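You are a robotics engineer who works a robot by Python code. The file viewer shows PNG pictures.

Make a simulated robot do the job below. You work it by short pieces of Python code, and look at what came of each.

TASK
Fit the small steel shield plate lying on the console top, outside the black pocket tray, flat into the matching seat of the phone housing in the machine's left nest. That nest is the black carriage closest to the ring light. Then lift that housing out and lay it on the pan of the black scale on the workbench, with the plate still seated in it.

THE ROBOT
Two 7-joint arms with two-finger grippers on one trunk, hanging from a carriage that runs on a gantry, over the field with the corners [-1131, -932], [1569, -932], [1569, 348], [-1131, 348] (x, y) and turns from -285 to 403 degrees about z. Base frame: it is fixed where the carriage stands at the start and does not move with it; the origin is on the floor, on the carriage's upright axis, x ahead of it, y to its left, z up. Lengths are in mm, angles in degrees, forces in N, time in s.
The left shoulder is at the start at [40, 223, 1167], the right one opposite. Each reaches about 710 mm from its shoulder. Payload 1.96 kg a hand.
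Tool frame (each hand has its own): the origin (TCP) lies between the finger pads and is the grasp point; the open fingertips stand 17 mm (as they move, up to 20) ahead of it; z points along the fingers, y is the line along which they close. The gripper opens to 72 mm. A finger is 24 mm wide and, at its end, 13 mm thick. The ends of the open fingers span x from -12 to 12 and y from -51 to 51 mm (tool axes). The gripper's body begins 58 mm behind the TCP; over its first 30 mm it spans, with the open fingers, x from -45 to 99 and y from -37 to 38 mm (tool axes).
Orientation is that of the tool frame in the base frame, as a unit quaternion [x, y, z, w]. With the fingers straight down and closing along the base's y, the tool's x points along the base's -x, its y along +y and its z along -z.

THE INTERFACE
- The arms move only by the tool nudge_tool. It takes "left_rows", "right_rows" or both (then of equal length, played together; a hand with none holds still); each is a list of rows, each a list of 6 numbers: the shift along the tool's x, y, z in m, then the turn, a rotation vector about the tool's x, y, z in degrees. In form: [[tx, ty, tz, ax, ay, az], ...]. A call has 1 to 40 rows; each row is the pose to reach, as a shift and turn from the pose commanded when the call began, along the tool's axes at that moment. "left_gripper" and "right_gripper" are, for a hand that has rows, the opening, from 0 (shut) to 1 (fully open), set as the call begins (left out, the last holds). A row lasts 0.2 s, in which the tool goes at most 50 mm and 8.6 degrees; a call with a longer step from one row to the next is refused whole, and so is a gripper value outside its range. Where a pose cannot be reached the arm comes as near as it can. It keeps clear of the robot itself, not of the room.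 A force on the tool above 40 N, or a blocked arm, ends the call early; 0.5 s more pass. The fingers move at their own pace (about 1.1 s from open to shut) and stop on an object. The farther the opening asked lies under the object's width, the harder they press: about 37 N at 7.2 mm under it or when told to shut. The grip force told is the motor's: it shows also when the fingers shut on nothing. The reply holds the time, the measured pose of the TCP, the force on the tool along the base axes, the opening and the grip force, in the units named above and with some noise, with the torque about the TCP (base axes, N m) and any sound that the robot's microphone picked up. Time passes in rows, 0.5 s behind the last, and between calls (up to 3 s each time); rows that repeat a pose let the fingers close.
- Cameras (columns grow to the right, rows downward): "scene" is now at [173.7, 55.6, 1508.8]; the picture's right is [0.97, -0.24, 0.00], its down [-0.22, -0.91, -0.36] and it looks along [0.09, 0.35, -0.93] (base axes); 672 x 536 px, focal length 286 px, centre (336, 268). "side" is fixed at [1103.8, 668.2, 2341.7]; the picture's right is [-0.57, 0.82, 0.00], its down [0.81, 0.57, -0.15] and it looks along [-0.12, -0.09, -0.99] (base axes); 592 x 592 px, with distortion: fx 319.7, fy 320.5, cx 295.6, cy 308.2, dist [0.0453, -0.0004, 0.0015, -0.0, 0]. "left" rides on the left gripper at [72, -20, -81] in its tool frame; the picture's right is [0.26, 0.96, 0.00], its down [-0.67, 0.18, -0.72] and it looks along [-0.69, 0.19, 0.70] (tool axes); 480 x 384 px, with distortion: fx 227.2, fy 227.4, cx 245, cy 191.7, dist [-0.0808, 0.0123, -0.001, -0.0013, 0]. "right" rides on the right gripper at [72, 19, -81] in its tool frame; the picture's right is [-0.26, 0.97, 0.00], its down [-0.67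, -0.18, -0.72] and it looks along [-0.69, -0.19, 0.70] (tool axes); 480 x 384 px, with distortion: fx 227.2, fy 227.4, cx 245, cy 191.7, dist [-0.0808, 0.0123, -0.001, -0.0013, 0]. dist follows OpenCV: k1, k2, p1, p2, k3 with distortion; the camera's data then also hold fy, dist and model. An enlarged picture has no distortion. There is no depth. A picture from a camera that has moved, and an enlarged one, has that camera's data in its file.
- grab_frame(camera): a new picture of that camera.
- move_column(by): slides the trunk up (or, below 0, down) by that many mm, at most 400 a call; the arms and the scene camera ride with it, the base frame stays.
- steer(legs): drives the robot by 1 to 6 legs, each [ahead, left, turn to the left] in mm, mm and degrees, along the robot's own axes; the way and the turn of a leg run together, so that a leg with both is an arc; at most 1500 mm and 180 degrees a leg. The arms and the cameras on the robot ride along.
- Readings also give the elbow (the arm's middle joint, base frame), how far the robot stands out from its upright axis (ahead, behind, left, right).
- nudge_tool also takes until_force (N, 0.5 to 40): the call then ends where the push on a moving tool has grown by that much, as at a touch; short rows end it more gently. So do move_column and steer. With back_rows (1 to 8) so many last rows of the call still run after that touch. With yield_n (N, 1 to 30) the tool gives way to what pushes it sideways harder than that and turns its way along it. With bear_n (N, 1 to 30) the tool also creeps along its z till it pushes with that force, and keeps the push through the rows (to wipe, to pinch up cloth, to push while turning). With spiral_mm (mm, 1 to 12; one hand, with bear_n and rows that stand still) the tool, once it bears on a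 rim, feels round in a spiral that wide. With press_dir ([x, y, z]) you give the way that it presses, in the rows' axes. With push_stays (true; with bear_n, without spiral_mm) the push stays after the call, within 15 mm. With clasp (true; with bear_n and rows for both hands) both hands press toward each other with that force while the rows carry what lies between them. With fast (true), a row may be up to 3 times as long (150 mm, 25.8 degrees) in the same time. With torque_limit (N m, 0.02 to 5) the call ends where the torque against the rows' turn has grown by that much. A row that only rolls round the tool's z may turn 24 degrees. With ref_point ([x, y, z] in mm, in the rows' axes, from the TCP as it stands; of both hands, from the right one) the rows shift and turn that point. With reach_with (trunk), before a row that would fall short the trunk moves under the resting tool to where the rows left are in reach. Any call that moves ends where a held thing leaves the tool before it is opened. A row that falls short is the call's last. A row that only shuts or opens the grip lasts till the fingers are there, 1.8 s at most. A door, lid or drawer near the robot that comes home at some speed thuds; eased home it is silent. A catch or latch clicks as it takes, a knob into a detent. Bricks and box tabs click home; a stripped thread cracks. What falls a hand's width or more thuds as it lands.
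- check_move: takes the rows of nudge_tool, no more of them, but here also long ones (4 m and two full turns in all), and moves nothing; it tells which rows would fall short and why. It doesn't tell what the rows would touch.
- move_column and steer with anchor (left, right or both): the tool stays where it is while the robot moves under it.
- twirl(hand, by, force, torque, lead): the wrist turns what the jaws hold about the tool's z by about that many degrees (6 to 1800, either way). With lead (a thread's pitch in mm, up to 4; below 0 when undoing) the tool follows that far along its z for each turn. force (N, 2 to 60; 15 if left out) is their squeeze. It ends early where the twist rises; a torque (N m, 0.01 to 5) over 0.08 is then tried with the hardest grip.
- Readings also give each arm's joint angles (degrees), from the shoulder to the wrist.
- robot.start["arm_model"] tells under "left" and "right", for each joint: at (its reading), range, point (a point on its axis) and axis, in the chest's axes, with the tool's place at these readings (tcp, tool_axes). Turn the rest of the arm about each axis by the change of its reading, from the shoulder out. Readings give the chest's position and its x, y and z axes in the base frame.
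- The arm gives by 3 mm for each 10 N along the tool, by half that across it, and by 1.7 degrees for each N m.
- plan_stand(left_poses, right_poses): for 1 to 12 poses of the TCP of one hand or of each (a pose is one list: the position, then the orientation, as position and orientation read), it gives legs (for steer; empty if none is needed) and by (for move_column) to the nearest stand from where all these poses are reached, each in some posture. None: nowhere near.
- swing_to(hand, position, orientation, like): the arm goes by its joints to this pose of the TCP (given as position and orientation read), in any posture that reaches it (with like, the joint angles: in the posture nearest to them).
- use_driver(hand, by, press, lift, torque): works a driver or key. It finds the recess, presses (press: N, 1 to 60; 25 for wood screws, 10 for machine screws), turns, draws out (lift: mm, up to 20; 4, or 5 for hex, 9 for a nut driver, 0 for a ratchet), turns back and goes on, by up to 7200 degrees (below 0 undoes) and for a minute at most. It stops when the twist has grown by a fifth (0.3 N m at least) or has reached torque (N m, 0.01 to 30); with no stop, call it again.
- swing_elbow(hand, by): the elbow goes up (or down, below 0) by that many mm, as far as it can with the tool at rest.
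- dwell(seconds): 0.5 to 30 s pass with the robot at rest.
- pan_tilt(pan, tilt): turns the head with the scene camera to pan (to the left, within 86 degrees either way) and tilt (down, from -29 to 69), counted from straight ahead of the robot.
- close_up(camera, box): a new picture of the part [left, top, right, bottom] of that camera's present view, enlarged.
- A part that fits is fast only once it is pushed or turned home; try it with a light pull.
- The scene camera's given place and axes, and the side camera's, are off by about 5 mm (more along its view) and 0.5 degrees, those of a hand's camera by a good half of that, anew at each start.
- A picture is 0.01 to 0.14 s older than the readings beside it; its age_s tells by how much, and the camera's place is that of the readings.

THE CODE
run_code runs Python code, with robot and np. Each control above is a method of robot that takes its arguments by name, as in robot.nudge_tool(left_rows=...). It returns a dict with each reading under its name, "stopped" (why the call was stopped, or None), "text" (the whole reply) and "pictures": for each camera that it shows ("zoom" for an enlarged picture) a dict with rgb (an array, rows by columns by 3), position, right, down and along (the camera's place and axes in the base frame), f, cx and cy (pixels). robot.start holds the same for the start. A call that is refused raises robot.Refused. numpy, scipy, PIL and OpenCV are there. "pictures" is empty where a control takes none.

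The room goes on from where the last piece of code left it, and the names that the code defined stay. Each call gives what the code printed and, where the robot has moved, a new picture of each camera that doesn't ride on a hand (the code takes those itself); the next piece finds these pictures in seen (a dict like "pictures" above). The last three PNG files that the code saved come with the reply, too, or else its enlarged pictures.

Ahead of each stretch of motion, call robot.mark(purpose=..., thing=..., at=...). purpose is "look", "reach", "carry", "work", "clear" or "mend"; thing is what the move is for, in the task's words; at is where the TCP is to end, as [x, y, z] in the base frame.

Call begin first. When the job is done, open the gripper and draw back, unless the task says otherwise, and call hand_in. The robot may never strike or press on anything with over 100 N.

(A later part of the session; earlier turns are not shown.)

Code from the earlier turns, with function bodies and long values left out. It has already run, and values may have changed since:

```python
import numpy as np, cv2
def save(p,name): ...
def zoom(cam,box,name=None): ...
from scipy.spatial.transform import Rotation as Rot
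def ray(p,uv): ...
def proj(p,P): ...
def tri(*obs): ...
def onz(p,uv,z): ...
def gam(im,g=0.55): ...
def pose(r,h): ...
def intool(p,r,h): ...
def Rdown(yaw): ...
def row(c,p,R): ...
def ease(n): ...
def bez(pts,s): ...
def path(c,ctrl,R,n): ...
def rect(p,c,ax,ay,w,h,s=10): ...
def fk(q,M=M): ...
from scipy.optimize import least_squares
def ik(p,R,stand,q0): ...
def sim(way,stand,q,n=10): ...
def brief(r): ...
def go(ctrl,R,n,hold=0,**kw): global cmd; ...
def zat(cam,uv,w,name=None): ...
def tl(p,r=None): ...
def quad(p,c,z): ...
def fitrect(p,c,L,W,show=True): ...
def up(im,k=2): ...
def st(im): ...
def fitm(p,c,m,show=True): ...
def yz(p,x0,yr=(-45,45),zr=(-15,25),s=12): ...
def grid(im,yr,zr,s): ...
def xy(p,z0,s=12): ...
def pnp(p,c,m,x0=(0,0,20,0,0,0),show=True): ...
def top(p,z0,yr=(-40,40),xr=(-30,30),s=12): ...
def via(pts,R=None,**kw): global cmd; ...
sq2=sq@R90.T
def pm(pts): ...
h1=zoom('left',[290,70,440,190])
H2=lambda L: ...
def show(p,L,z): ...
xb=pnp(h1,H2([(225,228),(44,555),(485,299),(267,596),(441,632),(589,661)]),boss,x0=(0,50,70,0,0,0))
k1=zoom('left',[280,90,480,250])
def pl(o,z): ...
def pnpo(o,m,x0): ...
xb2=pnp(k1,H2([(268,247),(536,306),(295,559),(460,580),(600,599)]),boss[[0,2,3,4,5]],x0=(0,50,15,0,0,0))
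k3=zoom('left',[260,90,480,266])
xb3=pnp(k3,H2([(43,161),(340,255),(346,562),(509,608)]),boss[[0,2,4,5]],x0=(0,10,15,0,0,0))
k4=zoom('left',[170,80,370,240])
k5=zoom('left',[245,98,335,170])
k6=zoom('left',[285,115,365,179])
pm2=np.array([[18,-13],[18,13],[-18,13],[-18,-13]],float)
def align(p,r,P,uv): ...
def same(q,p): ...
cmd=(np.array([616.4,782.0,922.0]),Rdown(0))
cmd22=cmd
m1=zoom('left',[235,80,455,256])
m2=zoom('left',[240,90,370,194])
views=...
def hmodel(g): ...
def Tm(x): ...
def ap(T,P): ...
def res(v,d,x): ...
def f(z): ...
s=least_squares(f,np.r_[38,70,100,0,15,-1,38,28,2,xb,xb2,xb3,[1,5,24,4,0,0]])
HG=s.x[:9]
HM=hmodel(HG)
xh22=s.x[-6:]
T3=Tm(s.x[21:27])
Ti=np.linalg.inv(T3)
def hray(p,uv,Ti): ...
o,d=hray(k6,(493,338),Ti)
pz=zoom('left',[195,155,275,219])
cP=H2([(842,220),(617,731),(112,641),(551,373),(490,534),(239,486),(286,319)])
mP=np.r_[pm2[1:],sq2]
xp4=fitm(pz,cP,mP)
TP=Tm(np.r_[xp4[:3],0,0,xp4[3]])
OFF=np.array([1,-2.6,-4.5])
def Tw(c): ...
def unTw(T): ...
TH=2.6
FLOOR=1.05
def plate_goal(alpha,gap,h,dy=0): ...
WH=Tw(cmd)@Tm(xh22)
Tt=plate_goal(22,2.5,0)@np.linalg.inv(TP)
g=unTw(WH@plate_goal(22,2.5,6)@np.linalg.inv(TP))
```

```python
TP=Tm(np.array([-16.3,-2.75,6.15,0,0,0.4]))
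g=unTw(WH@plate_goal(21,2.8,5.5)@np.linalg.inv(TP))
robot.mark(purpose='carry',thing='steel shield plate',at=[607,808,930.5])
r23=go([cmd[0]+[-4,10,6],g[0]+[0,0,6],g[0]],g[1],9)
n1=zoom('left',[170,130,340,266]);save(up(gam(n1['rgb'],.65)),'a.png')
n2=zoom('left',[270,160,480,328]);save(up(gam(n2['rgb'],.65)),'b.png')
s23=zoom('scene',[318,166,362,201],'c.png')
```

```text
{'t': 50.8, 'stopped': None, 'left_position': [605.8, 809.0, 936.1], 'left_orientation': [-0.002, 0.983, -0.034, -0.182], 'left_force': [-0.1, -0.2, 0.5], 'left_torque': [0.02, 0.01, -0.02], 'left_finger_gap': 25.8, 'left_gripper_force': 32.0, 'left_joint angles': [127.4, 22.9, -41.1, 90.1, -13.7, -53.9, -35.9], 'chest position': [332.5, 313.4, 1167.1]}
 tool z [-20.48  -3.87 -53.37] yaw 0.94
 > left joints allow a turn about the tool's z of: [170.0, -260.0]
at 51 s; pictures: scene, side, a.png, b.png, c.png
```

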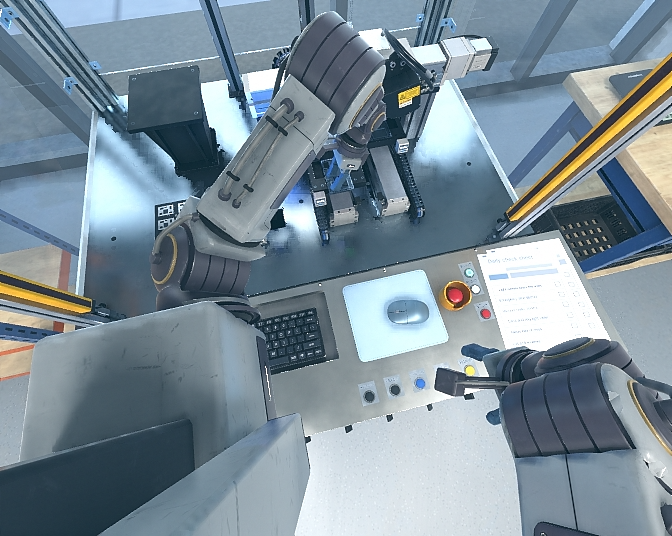

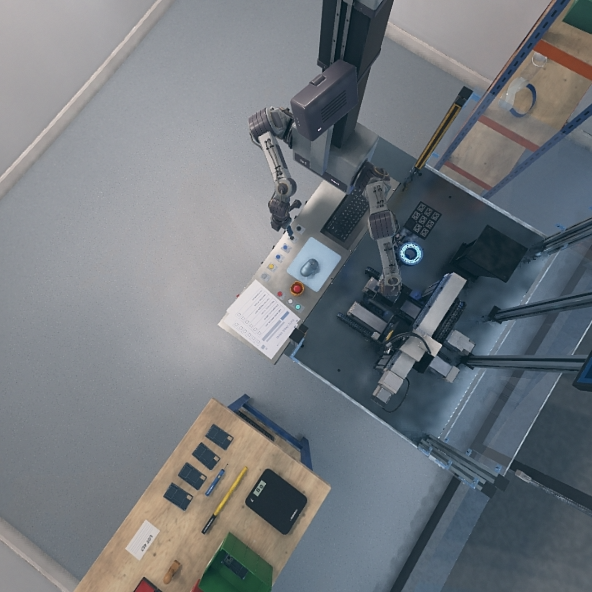

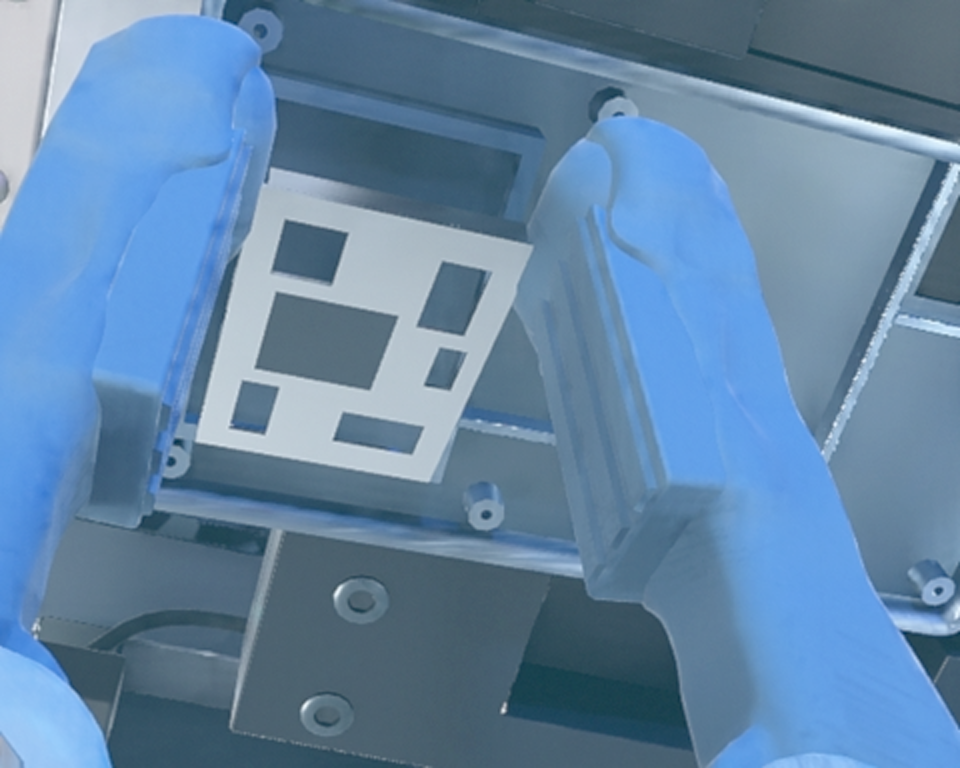

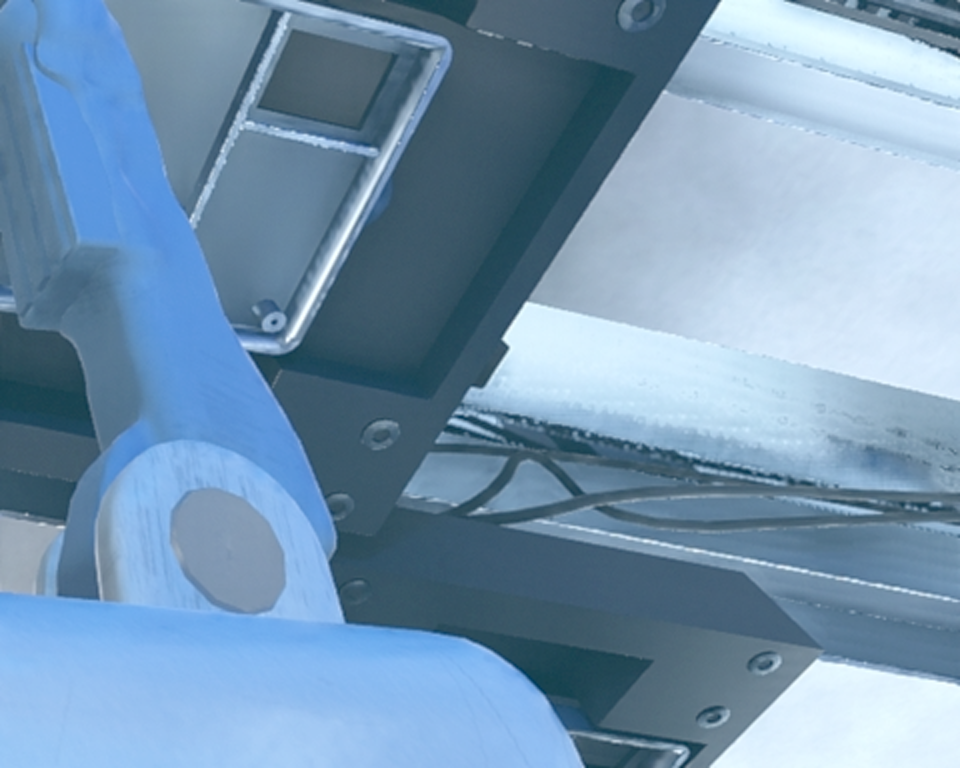

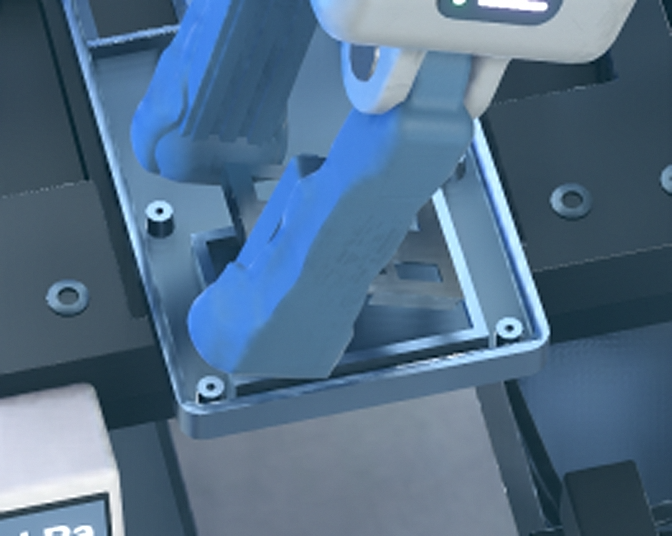

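```python
def hfit(v,x0):
    s=least_squares(lambda x:res(v,HM,x),x0);print('housing',s.x,'res',np.abs(s.fun).max().round(2))
    T=np.linalg.inv(Tm(s.x))@TP
    print('plate rot (xyz)',Rot.from_matrix(T[:3,:3]).as_euler('ZXY',degrees=True)[[1,2,0]])
    B=ap(T,[[-18,-13,TH],[-18,13,TH],[18,-13,TH],[18,13,TH]])
    print('bottom corners: gap to far wall, y off centre, height over floor');print(np.c_[B[:,0]+HG[6]/2,B[:,1]-HG[4]-[-13,13,-13,13],FLOOR-B[:,2]])
    return s.x
v=[(n1,'b0',(261,31)),(n1,'b1',(171,462)),(n1,'b2',(618,115)),(n1,'b3',(486,514)),(n1,'b5',(938,591)),(n1,'onr',(546,138)),(n1,'inr',(522,154)),(n1,'ofr',(440,482))]
xh23=hfit(v,[-10,-17,25,0,-21,0])
n3=zoom('left',[195,175,275,239]);save(up(gam(n3['rgb'],.7)),'a.png')
n4=zoom('left',[205,125,295,197]);save(up(gam(n4['rgb'],.6)),'b.png')
```

```text
housing [-19.84 -17.65  19.12   0.28 -20.97   0.48] res 1.39
plate rot (xyz) [-0.22 20.97 -0.04]
bottom corners: gap to far wall, y off centre, height over floor
[[ 2.13  0.25  5.6 ]
 [ 2.15  0.25  5.7 ]
 [35.75  0.18 18.49]
 [35.77  0.18 18.59]]
at 51 s; pictures: a.png, b.png
```

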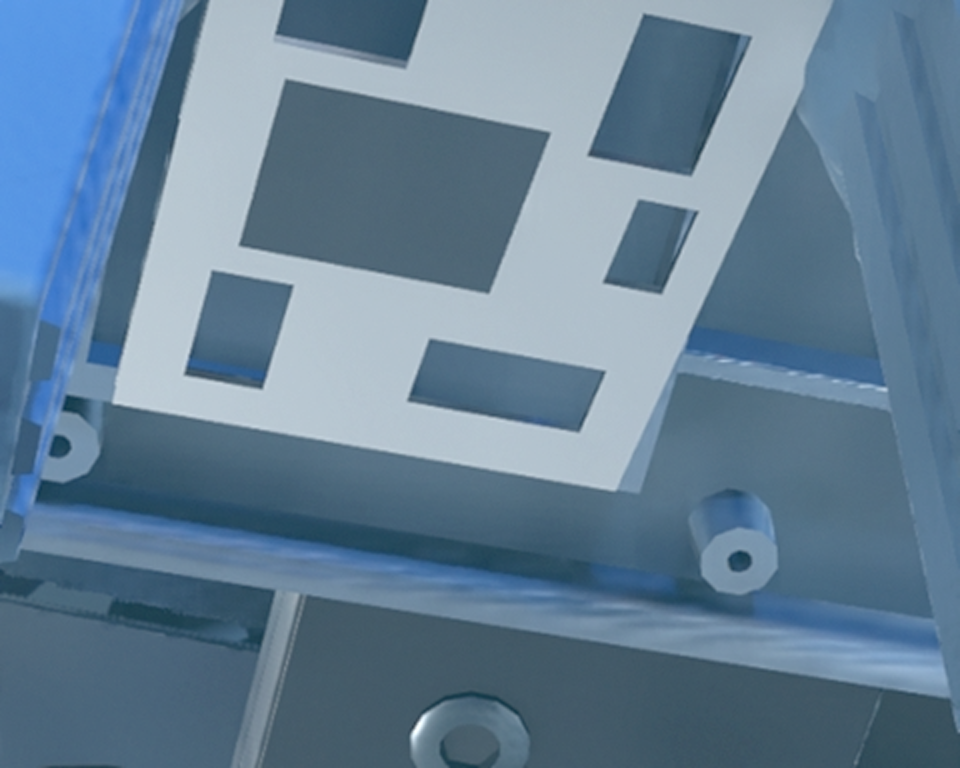

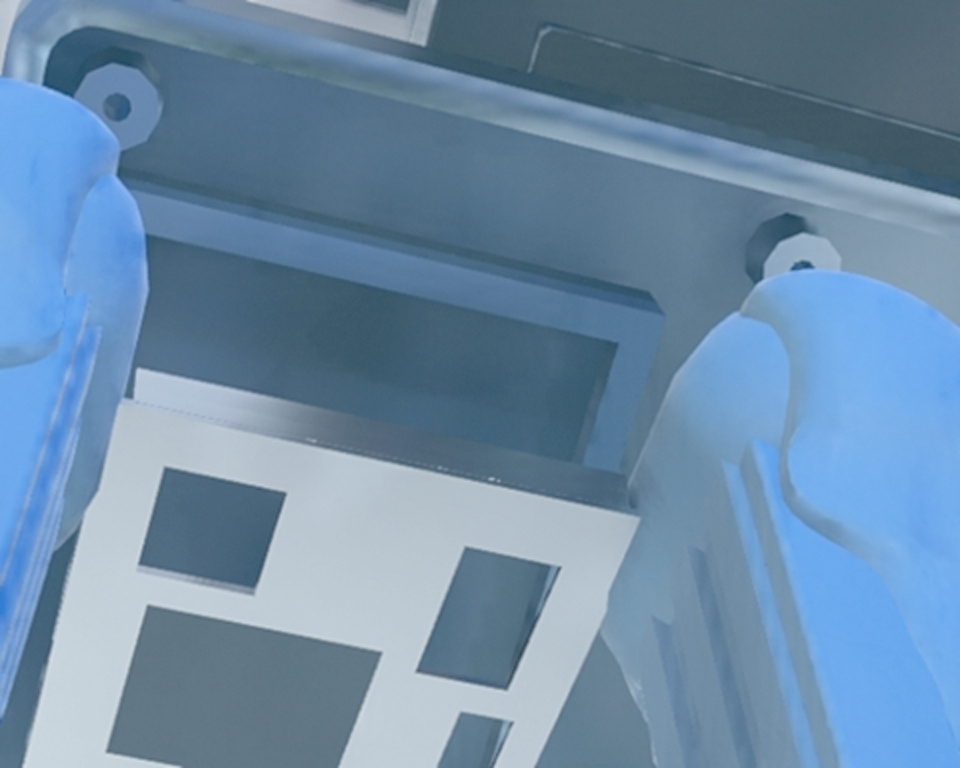

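```python
def hmove(d,xh,n,**kw):
    w=cmd[1]@Tm(xh)[:3,:3]@np.array(d,float)
    return via([cmd[0]+w*s for s in ease(n)],**kw)
r24=hmove([-0.3,-0.2,5.0],xh23,5)
n1=zoom('left',[170,130,350,274]);save(up(gam(n1['rgb'],.65)),'a.png')
n3=zoom('left',[195,178,275,242]);save(up(gam(n3['rgb'],.7)),'b.png')
s24=zoom('scene',[322,170,358,199],'c.png')
```

```text
{'t': 52.1, 'stopped': None, 'left_position': [606.0, 807.9, 931.2], 'left_orientation': [-0.001, 0.983, -0.035, -0.181], 'left_force': [-0.3, 0.0, 0.7], 'left_torque': [-0.01, 0.03, -0.02], 'left_finger_gap': 25.8, 'left_gripper_force': 31.3, 'left_joint angles': [126.7, 23.2, -40.6, 90.0, -13.6, -53.1, -35.7], 'chest position': [332.5, 313.4, 1167.1]}
 tool z [-20.38  -3.96 -53.41] yaw 0.84
 > left joints allow a turn about the tool's z of: [170.0, -260.0]
at 52 s; pictures: scene, side, a.png, b.png, c.png
```

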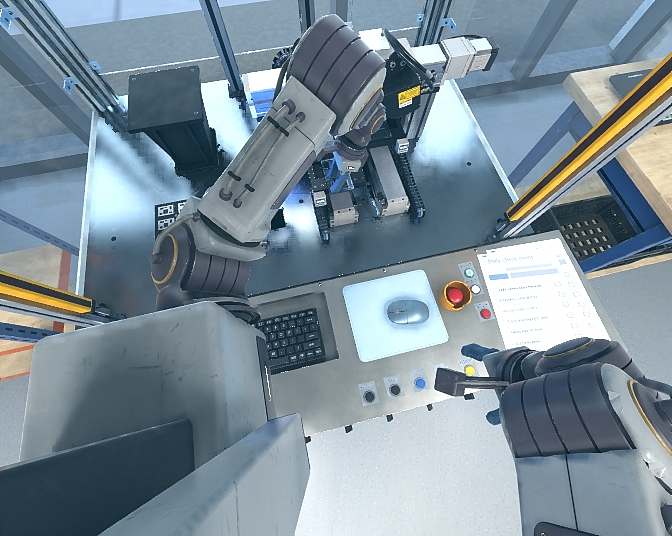

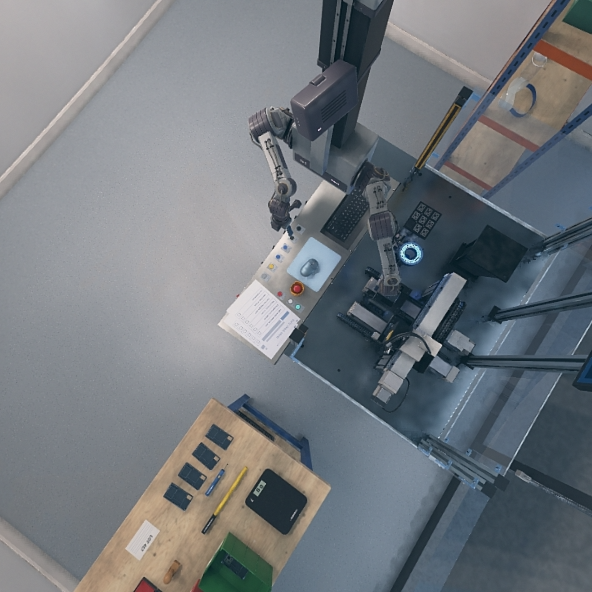

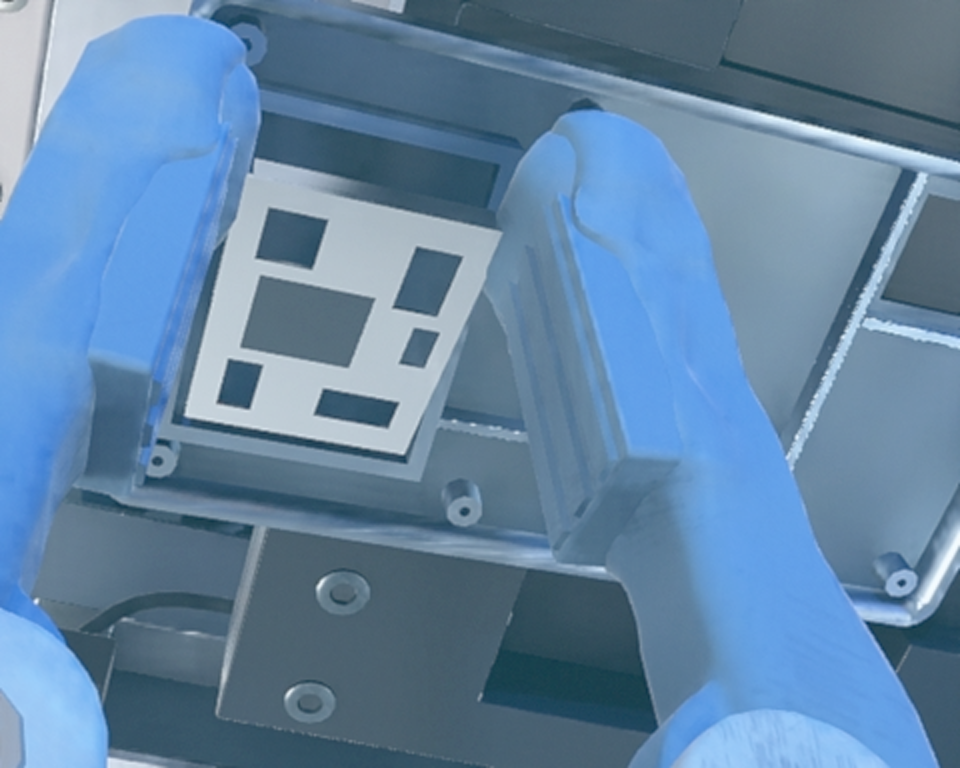

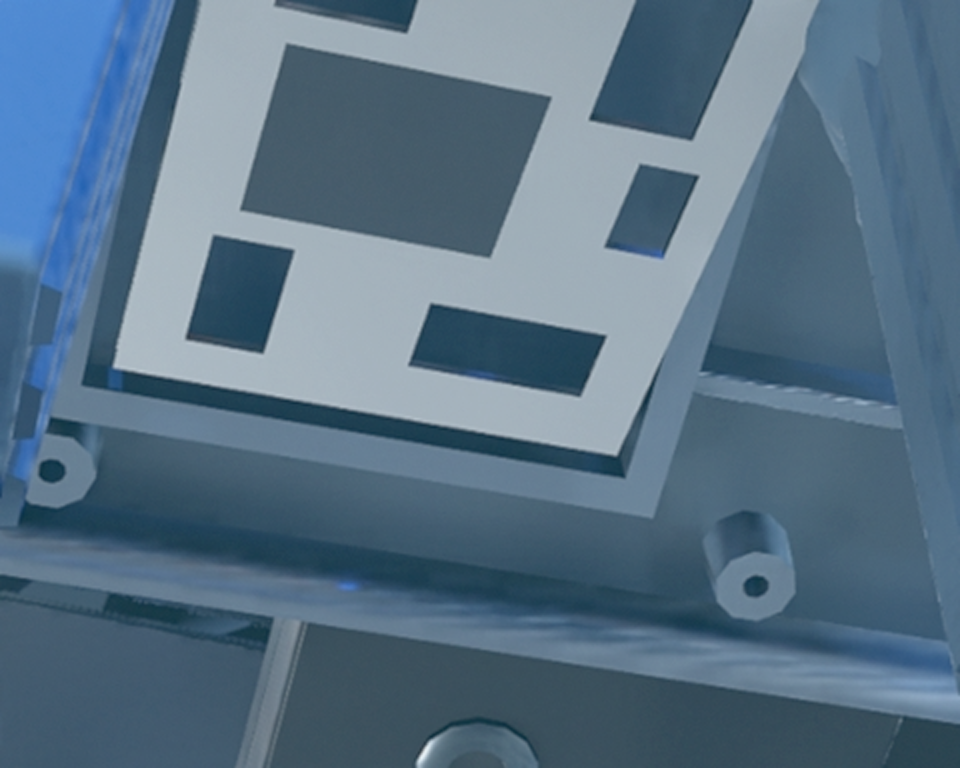

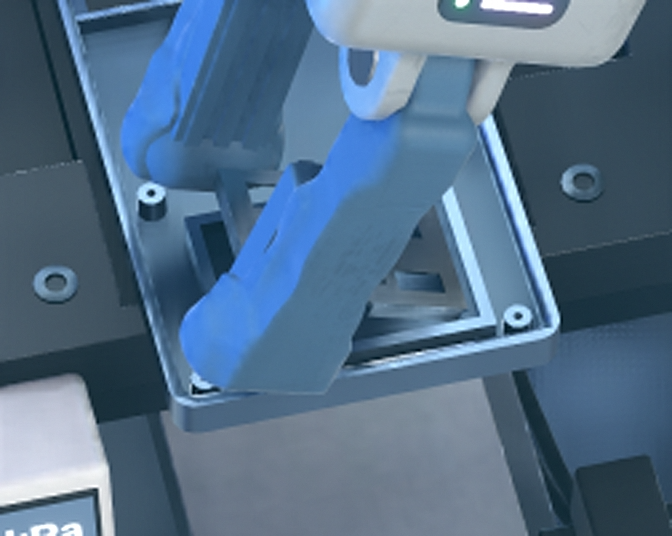

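```python
v=[(n1,'b0',(243,45)),(n3,'b1',(52,471)),(n3,'b3',(756,586)),(n1,'b5',(902,581)),(n3,'iff',(81,385)),(n3,'ifr',(624,478)),(n3,'ofr',(654,518)),(n1,'inr',(499,166))]
xh24=hfit(v,xh23)
print(proj(tl(n3),ap(TP,[[-18,-13,0],[-18,13,0]]))*2+.5)
```

```text
housing [-18.19 -17.58  13.79   0.32 -20.76   0.34] res 1.62
plate rot (xyz) [-0.23 20.76  0.1 ]
bottom corners: gap to far wall, y off centre, height over floor
[[ 2.49  0.18  0.1 ]
 [ 2.45  0.18  0.2 ]
 [36.15  0.19 12.86]
 [36.11  0.19 12.96]]
[[112.11 366.67]
 [613.78 454.44]]
at 52 s; pictures: none, as the robot has not moved
```

```python
r25=hmove([-1.3,-0.25,0.0],xh24,3)
n1=zoom('left',[170,130,350,274]);save(up(gam(n1['rgb'],.65)),'a.png')
n3=zoom('left',[195,178,275,242]);save(up(gam(n3['rgb'],.7)),'b.png')
```

```text
{'t': 53.1, 'stopped': None, 'left_position': [608.4, 807.5, 930.3], 'left_orientation': [-0.001, 0.983, -0.035, -0.181], 'left_force': [0.6, 1.1, 0.0], 'left_torque': [0.02, 0.02, -0.02], 'left_finger_gap': 25.8, 'left_gripper_force': 31.6, 'left_joint angles': [126.5, 23.2, -40.4, 89.7, -13.6, -53.4, -35.5], 'chest position': [332.5, 313.4, 1167.1]}
 tool z [-20.38  -3.96 -53.41] yaw 0.84
 > left joints allow a turn about the tool's z of: [170.0, -260.0]
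at 53 s; pictures: scene, side, a.png, b.png
```

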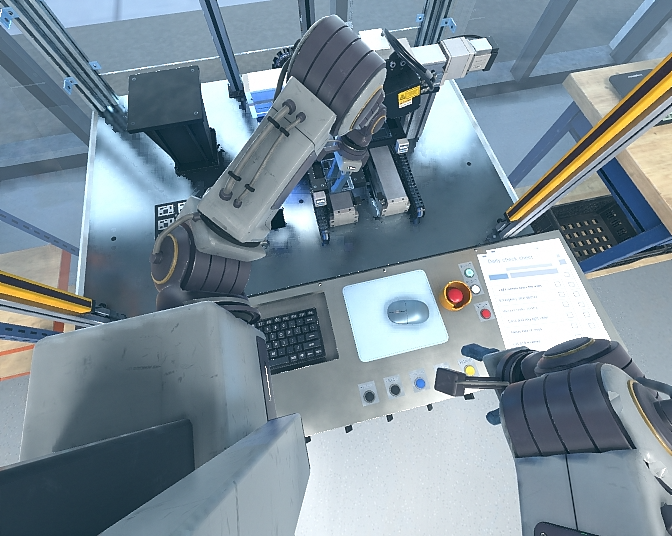

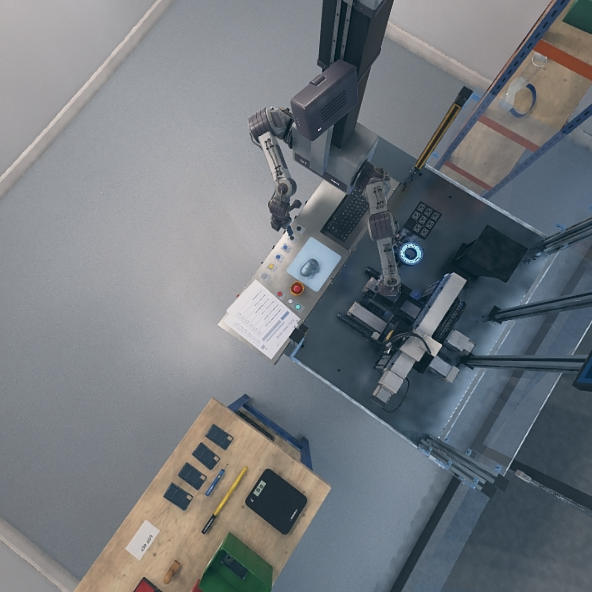

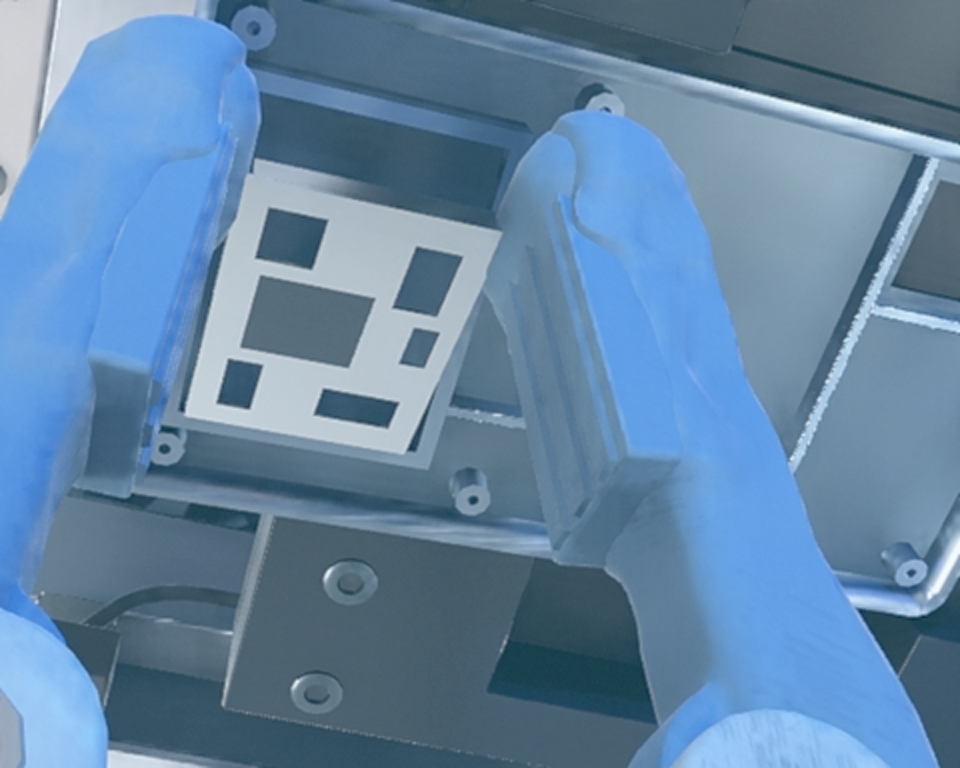

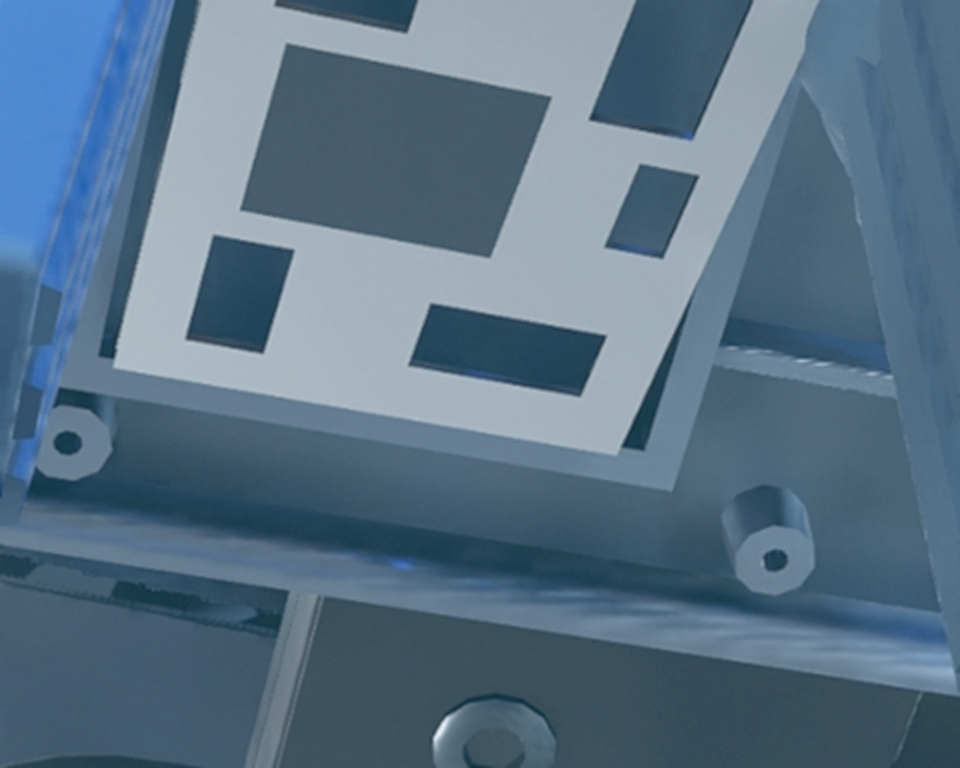

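```python
v=[(n1,'b0',(254,27)),(n1,'b2',(605,109)),(n3,'b1',(68,443)),(n3,'b3',(775,560)),(n1,'b5',(911,572)),(n3,'iff',(98,356)),(n3,'ifr',(643,451)),(n3,'ofr',(673,491)),(n1,'inr',(510,150))]
xh25=hfit(v,xh23)
s25=zoom('scene',[328,174,358,198],'c.png')
```

```text
housing [-16.18 -17.01  14.29   0.5  -21.16   0.56] res 1.71
plate rot (xyz) [-0.45 21.16 -0.09]
bottom corners: gap to far wall, y off centre, height over floor
[[ 0.45 -0.31 -0.28]
 [ 0.49 -0.31 -0.08]
 [34.02 -0.47 12.72]
 [34.06 -0.47 12.92]]
at 53 s; pictures: c.png
```

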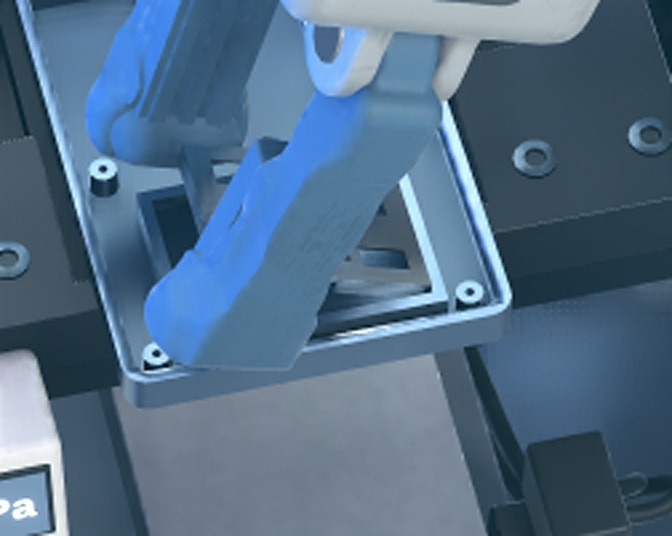

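```python
r26=robot.nudge_tool(left_rows=[[0]*6]*2,left_gripper=0.46);brief(r26)
n1=zoom('left',[170,130,350,274]);save(up(gam(n1['rgb'],.65)),'a.png')
n3=zoom('left',[190,135,300,223]);save(up(gam(n3['rgb'],.7)),'b.png')
s26=zoom('scene',[328,174,358,198],'c.png')
```

```text
{'t': 54.0, 'stopped': None, 'left_position': [608.4, 807.5, 930.2], 'left_orientation': [-0.001, 0.983, -0.035, -0.181], 'left_force': [0.0, 0.0, 0.3], 'left_torque': [0.03, -0.02, 0.01], 'left_finger_gap': 32.9, 'left_gripper_force': 0.1, 'left_joint angles': [126.5, 23.2, -40.4, 89.7, -13.6, -53.4, -35.5], 'chest position': [332.5, 313.4, 1167.1]}
 tool z [-20.38  -3.96 -53.41] yaw 0.84
 > left joints allow a turn about the tool's z of: [170.0, -260.0]
at 54 s; pictures: scene, side, a.png, b.png, c.png
```

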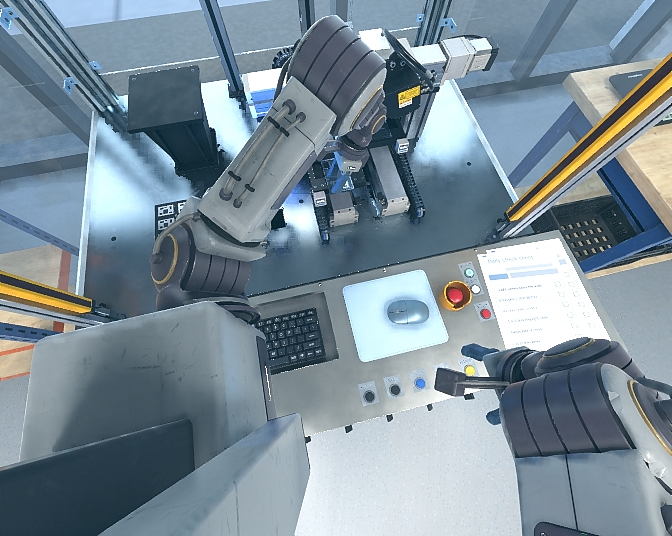

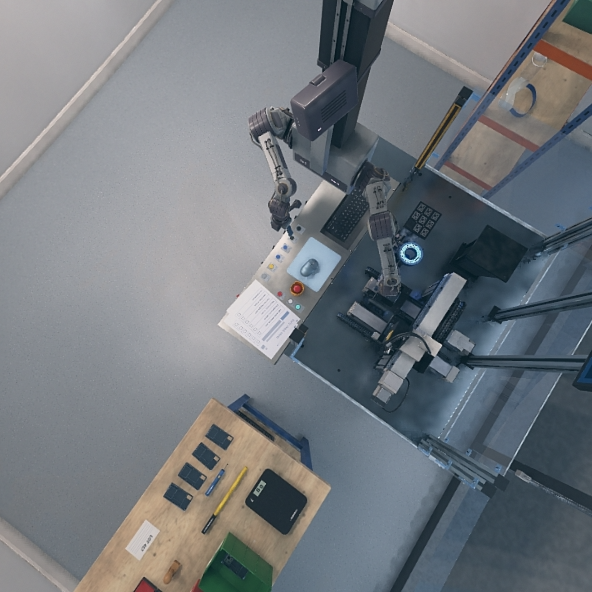

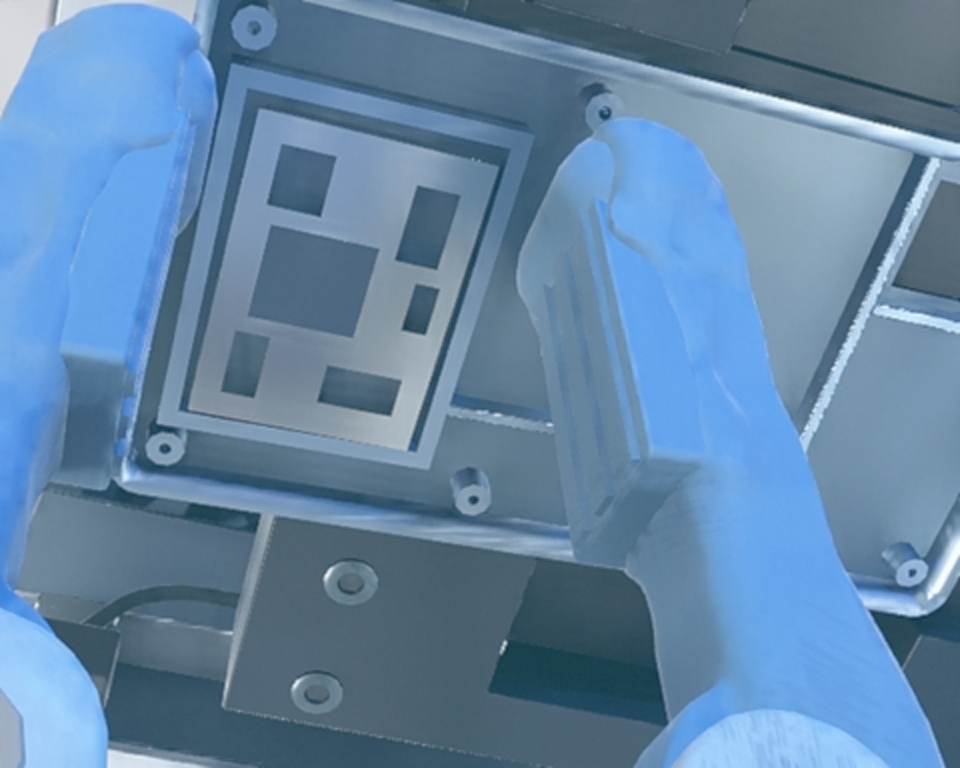

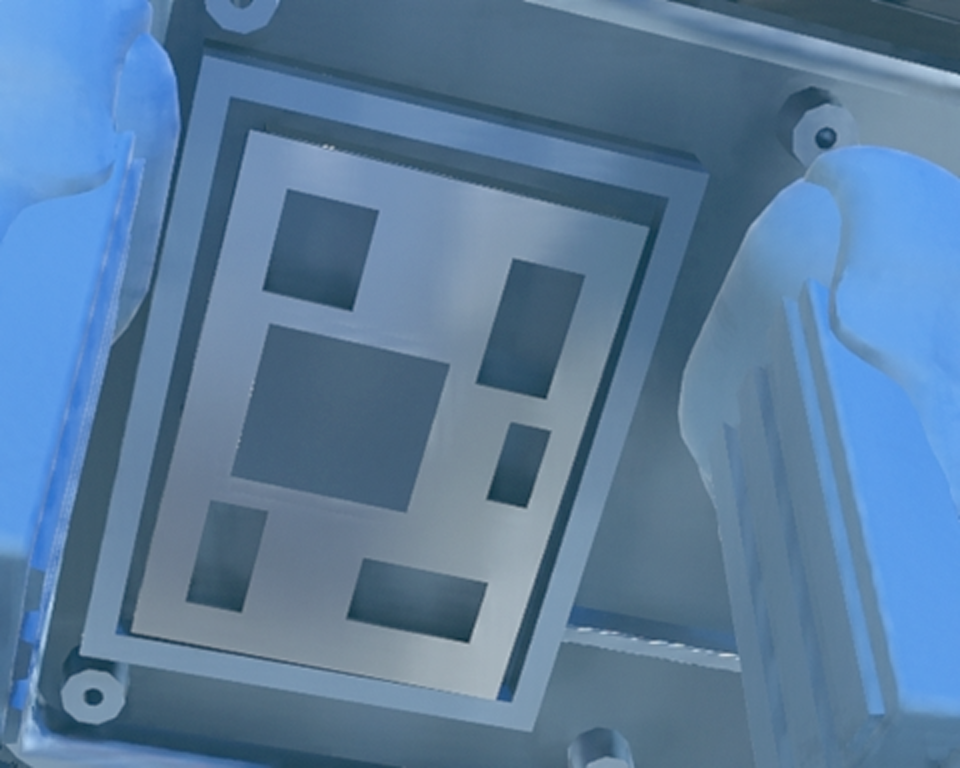

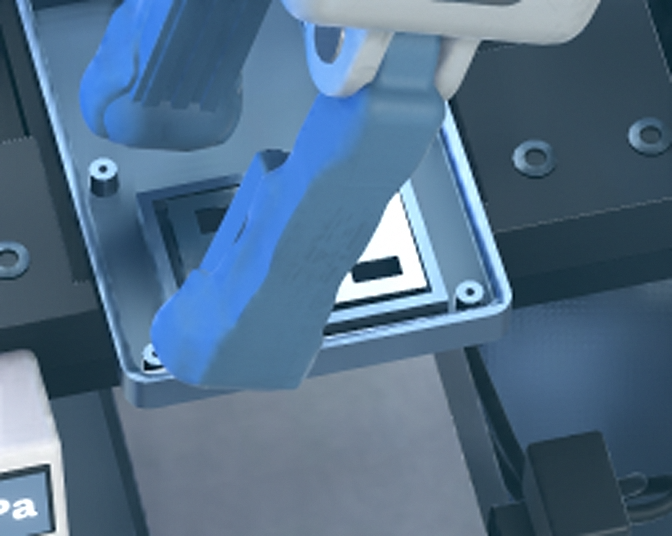

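```python
v=[(n1,'b0',(254,27)),(n3,'b2',(826,137)),(n3,'b1',(93,696)),(n1,'b3',(473,499)),(n1,'b5',(911,572)),(n3,'iff',(116,634)),(n3,'ifr',(511,703)),(n3,'ofr',(532,732)),(n3,'off',(80,655)),(n3,'inr',(668,198)),(n3,'inf',(230,97)),(n3,'onf',(203,53)),(n3,'onr',(709,173))]
s=least_squares(lambda x:res(v,HM,x),xh25);xh26=s.x;print(xh26,np.abs(s.fun).max())
xq=pnp(n3,H2([(249,129),(650,227),(497,700),(131,632)]),pm2,x0=(-16,-3,13,0,-21,0))
T=np.linalg.inv(Tm(xh26))@Tm(xq);print(T[:3,3],Rot.from_matrix(T[:3,:3]).as_rotvec(degrees=True))
# second view: scene camera, aligned on the housing's bosses
sA=align(s26,r26,ap(Tm(xh26),[HM['b1'],HM['b2'],HM['onr'],HM['off']]),[(469,291),(103,169),(135,193),(449,301)])
Ti=np.linalg.inv(Tm(xh26))
for nme,a,b in [('plate ff',(131,632),(424,287)),('seat iff',(116,634),(432,292)),('plate nr',(650,227),(163,207)),('seat inr',(668,198),(153,202))]:
    X,e=tri((tl(n3),H2([a])[0]),(sA,b));print(nme,ap(Ti,X),round(e,2))
WH=Tw(cmd)@Tm(xh26);print(WH.round(3))
```

```text
[-16.41 -16.91  14.41   0.3  -20.37   0.51] 1.2411402124008077
[-16.29  -2.18  12.28   0.32 -20.49   1.41] res 0.32
[-0.52 14.73 -2.13] [ 0.18 -0.11  0.88]
align [-4.    8.75] [-0.96 -0.13  0.52  2.57  0.72  1.34 -0.26 -3.72]
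plate ff [-18.36   1.35  -1.62] 0.28
seat iff [-19.3    0.47  -0.96] 0.09
plate nr [17.17 28.38 -0.29] 0.39
seat inr [19.08 28.79 -1.21] 0.05
[[ -1.    -0.01  -0.01 616.27]
 [ -0.01   1.    -0.07 792.02]
 [  0.01  -0.07  -1.   907.42]
 [  0.     0.     0.     1.  ]]
at 54 s; pictures: none, as the robot has not moved
```

```python
T22=np.linalg.inv(Tm(xh22))
def atx(p,uv,Ti,x):
    o,d=hray(p,uv,Ti);return o+d*(x-o[0])/d[0]
print('near wall bottom',atx(m2,(300,77),T22,31),'top outer',atx(m2,(300,115),T22,31),'top inner',atx(m2,(300,143),T22,29))
T21=np.linalg.inv(Tm(np.array([0.67,5.69,15.8,-7.85,0.7,-0.54])))
print('near wall bottom',atx(k5,(400,94),T21,31),'top outer',atx(k5,(400,155),T21,31),'top inner',atx(k5,(400,208),T21,29))
def hrect(q,Tq,z,cx=0,cy=10,w=80,h=50,s=10):
    return gam(rect(q,ap(Tq,[cx,cy,z]),-Tq[:3,0],Tq[:3,1],w,h,s),.7)
for uv in [(330,379),(330,353),(330,343)]:
    o,d=ray(same(sA,s25),uv);o=ap(Ti,o);d=Ti[:3,:3]@d;print('front',o+d*(-5.7-o[1])/d[1])
# nest in the W frame (top near z 901)
W26=Tw(cmd)
def wz(p,uv,z,W=W26):
    o,d=ray(tl(p),H2([uv])[0]);o=ap(W,o);d=W[:3,:3]@d;return o+d*(z-o[2])/d[2]
W22=Tw(cmd22)
for z in [900,902,904]:
    print(z,'R notch corner',wz(n1,(487,692),z),'screw',wz(n1,(351,583),z),wz(n1,(316,692),z),'| from before',wz(m1,(124,589),z,W22),'L notch',wz(n1,(729,52),z),wz(m1,(531,175),z,W22),wz(m1,(866,272),z,W22))
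print(ap(WH,[[0,21,4.6],[0,66,2.8],[31,66,2.8],[-31,66,2.8]]))
```

```text
near wall bottom [31.    3.54  5.13] top outer [31.    2.31 -1.22] top inner [29.    3.19 -0.77]
near wall bottom [31.    3.59  5.37] top outer [31.    3.69 -0.73] top inner [29.    4.48 -1.19]
front [-1.22 -5.7   7.25]
front [-1.15 -5.7   1.14]
front [-1.12 -5.7  -1.19]
900 R notch corner [673.29 841.84 900.  ] screw [659.98 819.05 900.  ] [678.86 818.82 900.  ] | from before [679.78 818.89 900.  ] L notch [582.19 841.82 900.  ] [582.81 841.81 900.  ] [582.87 897.14 900.  ]
902 R notch corner [671.64 841.14 902.  ] screw [658.54 818.71 902.  ] [677.13 818.48 902.  ] | from before [677.4  817.93 902.  ] L notch [581.97 841.12 902.  ] [582.14 840.45 902.  ] [582.2 894.8 902. ]
904 R notch corner [670.   840.44 904.  ] screw [657.1  818.37 904.  ] [675.4  818.14 904.  ] | from before [675.01 816.98 904.  ] L notch [581.74 840.42 904.  ] [581.48 839.08 904.  ] [581.54 892.45 904.  ]
[[616.08 812.62 901.26]
 [615.81 857.62 899.68]
 [584.82 857.45 900.03]
 [646.81 857.8  899.33]]
at 54 s; pictures: none, as the robot has not moved
```

```python
o,d=ray(tl(n1),H2([(575,657)])[0]);o=ap(W26,o);d=W26[:3,:3]@d;print('notch floor',o+d*(672-o[0])/d[0])
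RH=Rdown(0.35)@Rot.from_euler('x',4.1,degrees=True).as_matrix()
Rg=RH@Rot.from_euler('z',-90,degrees=True).as_matrix()
pg=ap(WH,[0,65,1.8])-Rg@np.array([0,0,11.2]);print(pg,Rg.round(3))
hov=pg+[0,0,19]
ctrl=[cmd[0]+[2,0,30],hov+[0,0,25],hov]
print(robot.check_move(left_rows=path(cmd,ctrl,Rg,18))['text'])
robot.mark(purpose='reach',thing='phone housing',at=[float(x) for x in pg.round(1)])
r27=go(ctrl,Rg,18,left_gripper=1.0)
q1=robot.grab_frame(camera='left')['pictures']['left']
q2=zoom('left',[120,0,380,208]);save(up(gam(q2['rgb'],.65)),'a.png')
s27=zoom('scene',[305,140,375,196],'c.png')
```

```text
notch floor [672.   856.04 890.17]
[615.83 857.5  911.92] [[ 0.01 -1.    0.  ]
 [-1.   -0.01 -0.07]
 [ 0.07 -0.   -1.  ]]
every row is in reach
{'t': 57.9, 'stopped': None, 'left_position': [617.0, 858.0, 932.1], 'left_orientation': [0.709, -0.704, 0.027, 0.027], 'left_force': [0.5, 0.2, 0.1], 'left_torque': [0.01, 0.03, -0.03], 'left_finger_gap': 71.7, 'left_gripper_force': 0.0, 'left_joint angles': [147.2, 44.8, -34.3, 89.3, 10.3, -41.0, 30.3], 'chest position': [332.6, 313.4, 1167.1]}
 tool z [  0.02  -4.37 -57.13] yaw -269.6
 > left joints allow a turn about the tool's z of: [250.0, -170.0]
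at 58 s; pictures: scene, side, a.png, c.png
```

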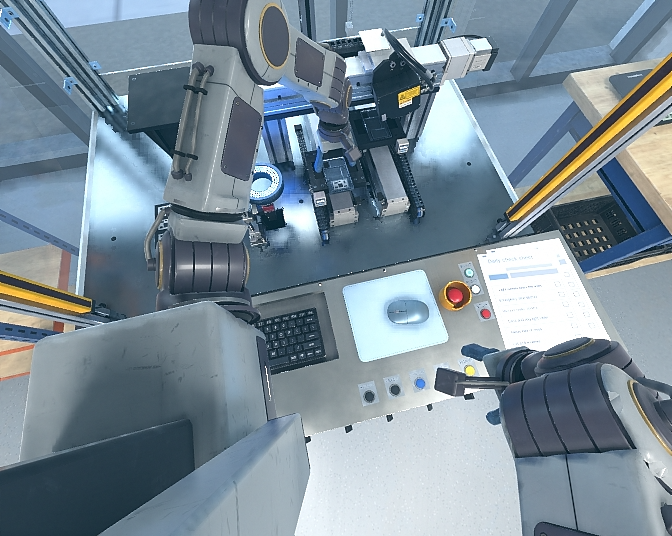

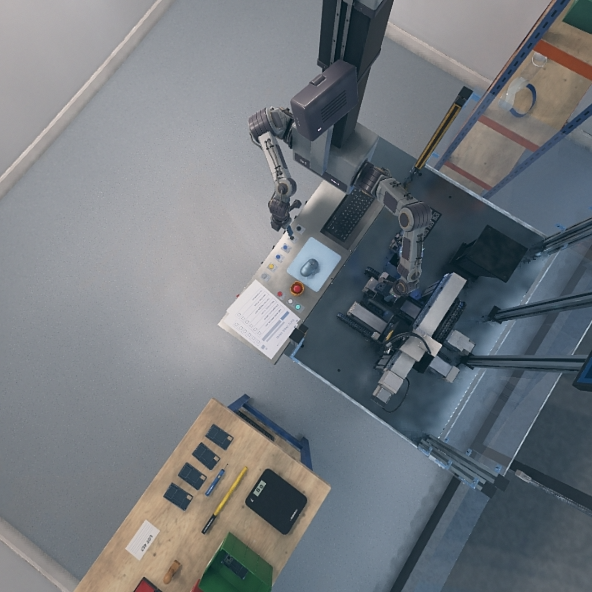

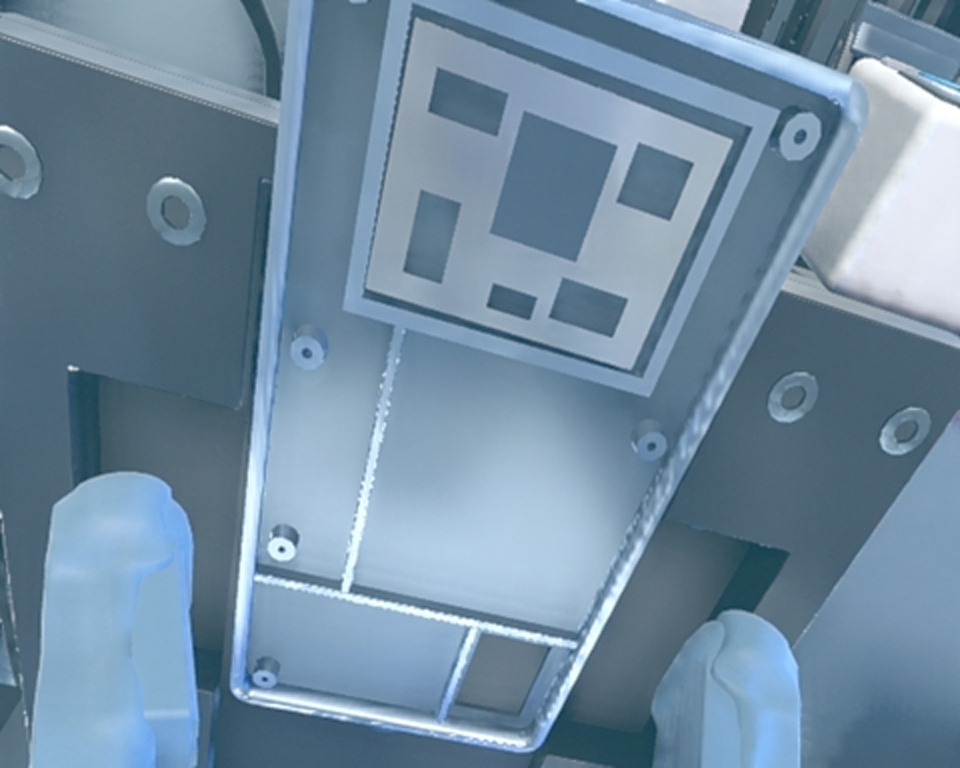

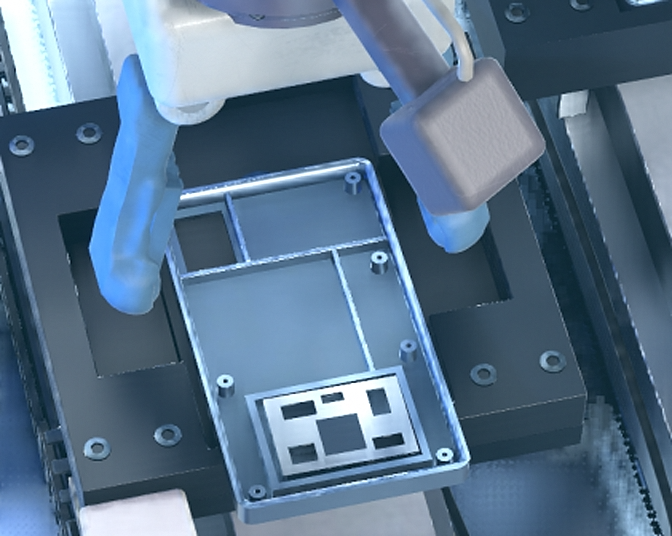

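```python
v=[(q2,'b0',(801,136)),(q2,'b2',(651,446)),(q2,'b3',(309,353)),(q2,'b4',(282,549)),(q2,'b5',(264,679)),(q2,'onr',(649,395)),(q2,'ofr',(342,309)),(q2,'onf',(779,110)),(q2,'inr',(641,378)),(q2,'ifr',(362,297)),(q2,'inf',(752,128))]
s=least_squares(lambda x:res(v,HM,x),[65,-2.6,24,0,0,90]);xh27=s.x;print(xh27,np.abs(s.fun).max())
P=ap(Tm(xh27),[0,65,1.8])-OFF;print('grip point in true tool frame',P)
xq=pnp(q2,H2([(735,139),(633,372),(365,289),(414,17)]),pm2,x0=(50,-3,22,0,0,90))
T=np.linalg.inv(Tm(xh27))@Tm(xq);print(T[:3,3],Rot.from_matrix(T[:3,:3]).as_rotvec(degrees=True))
W27=Tw(cmd)
print([wz(q2,uv,901.5,W27) for uv in [(68,367),(240,407),(789,553)]],ap(W27@Tm(xh27),[0,65,1.8]))
```

```text
[65.63 -3.37 25.66 -0.15 -0.7  90.1 ] 1.7986153201397315
grip point in true tool frame [-0.38 -0.89 31.34]
[51.04 -4.26 22.66 -1.31  0.33 90.67] res 0.17
[-0.88 14.62 -2.85] [-0.08  1.39  0.58]
[array([673.13, 839.82, 901.5 ]), array([650.12, 839.2 , 901.5 ]), array([561.57, 839.82, 901.5 ])] [616.73 855.65 899.64]
at 58 s; pictures: none, as the robot has not moved
```

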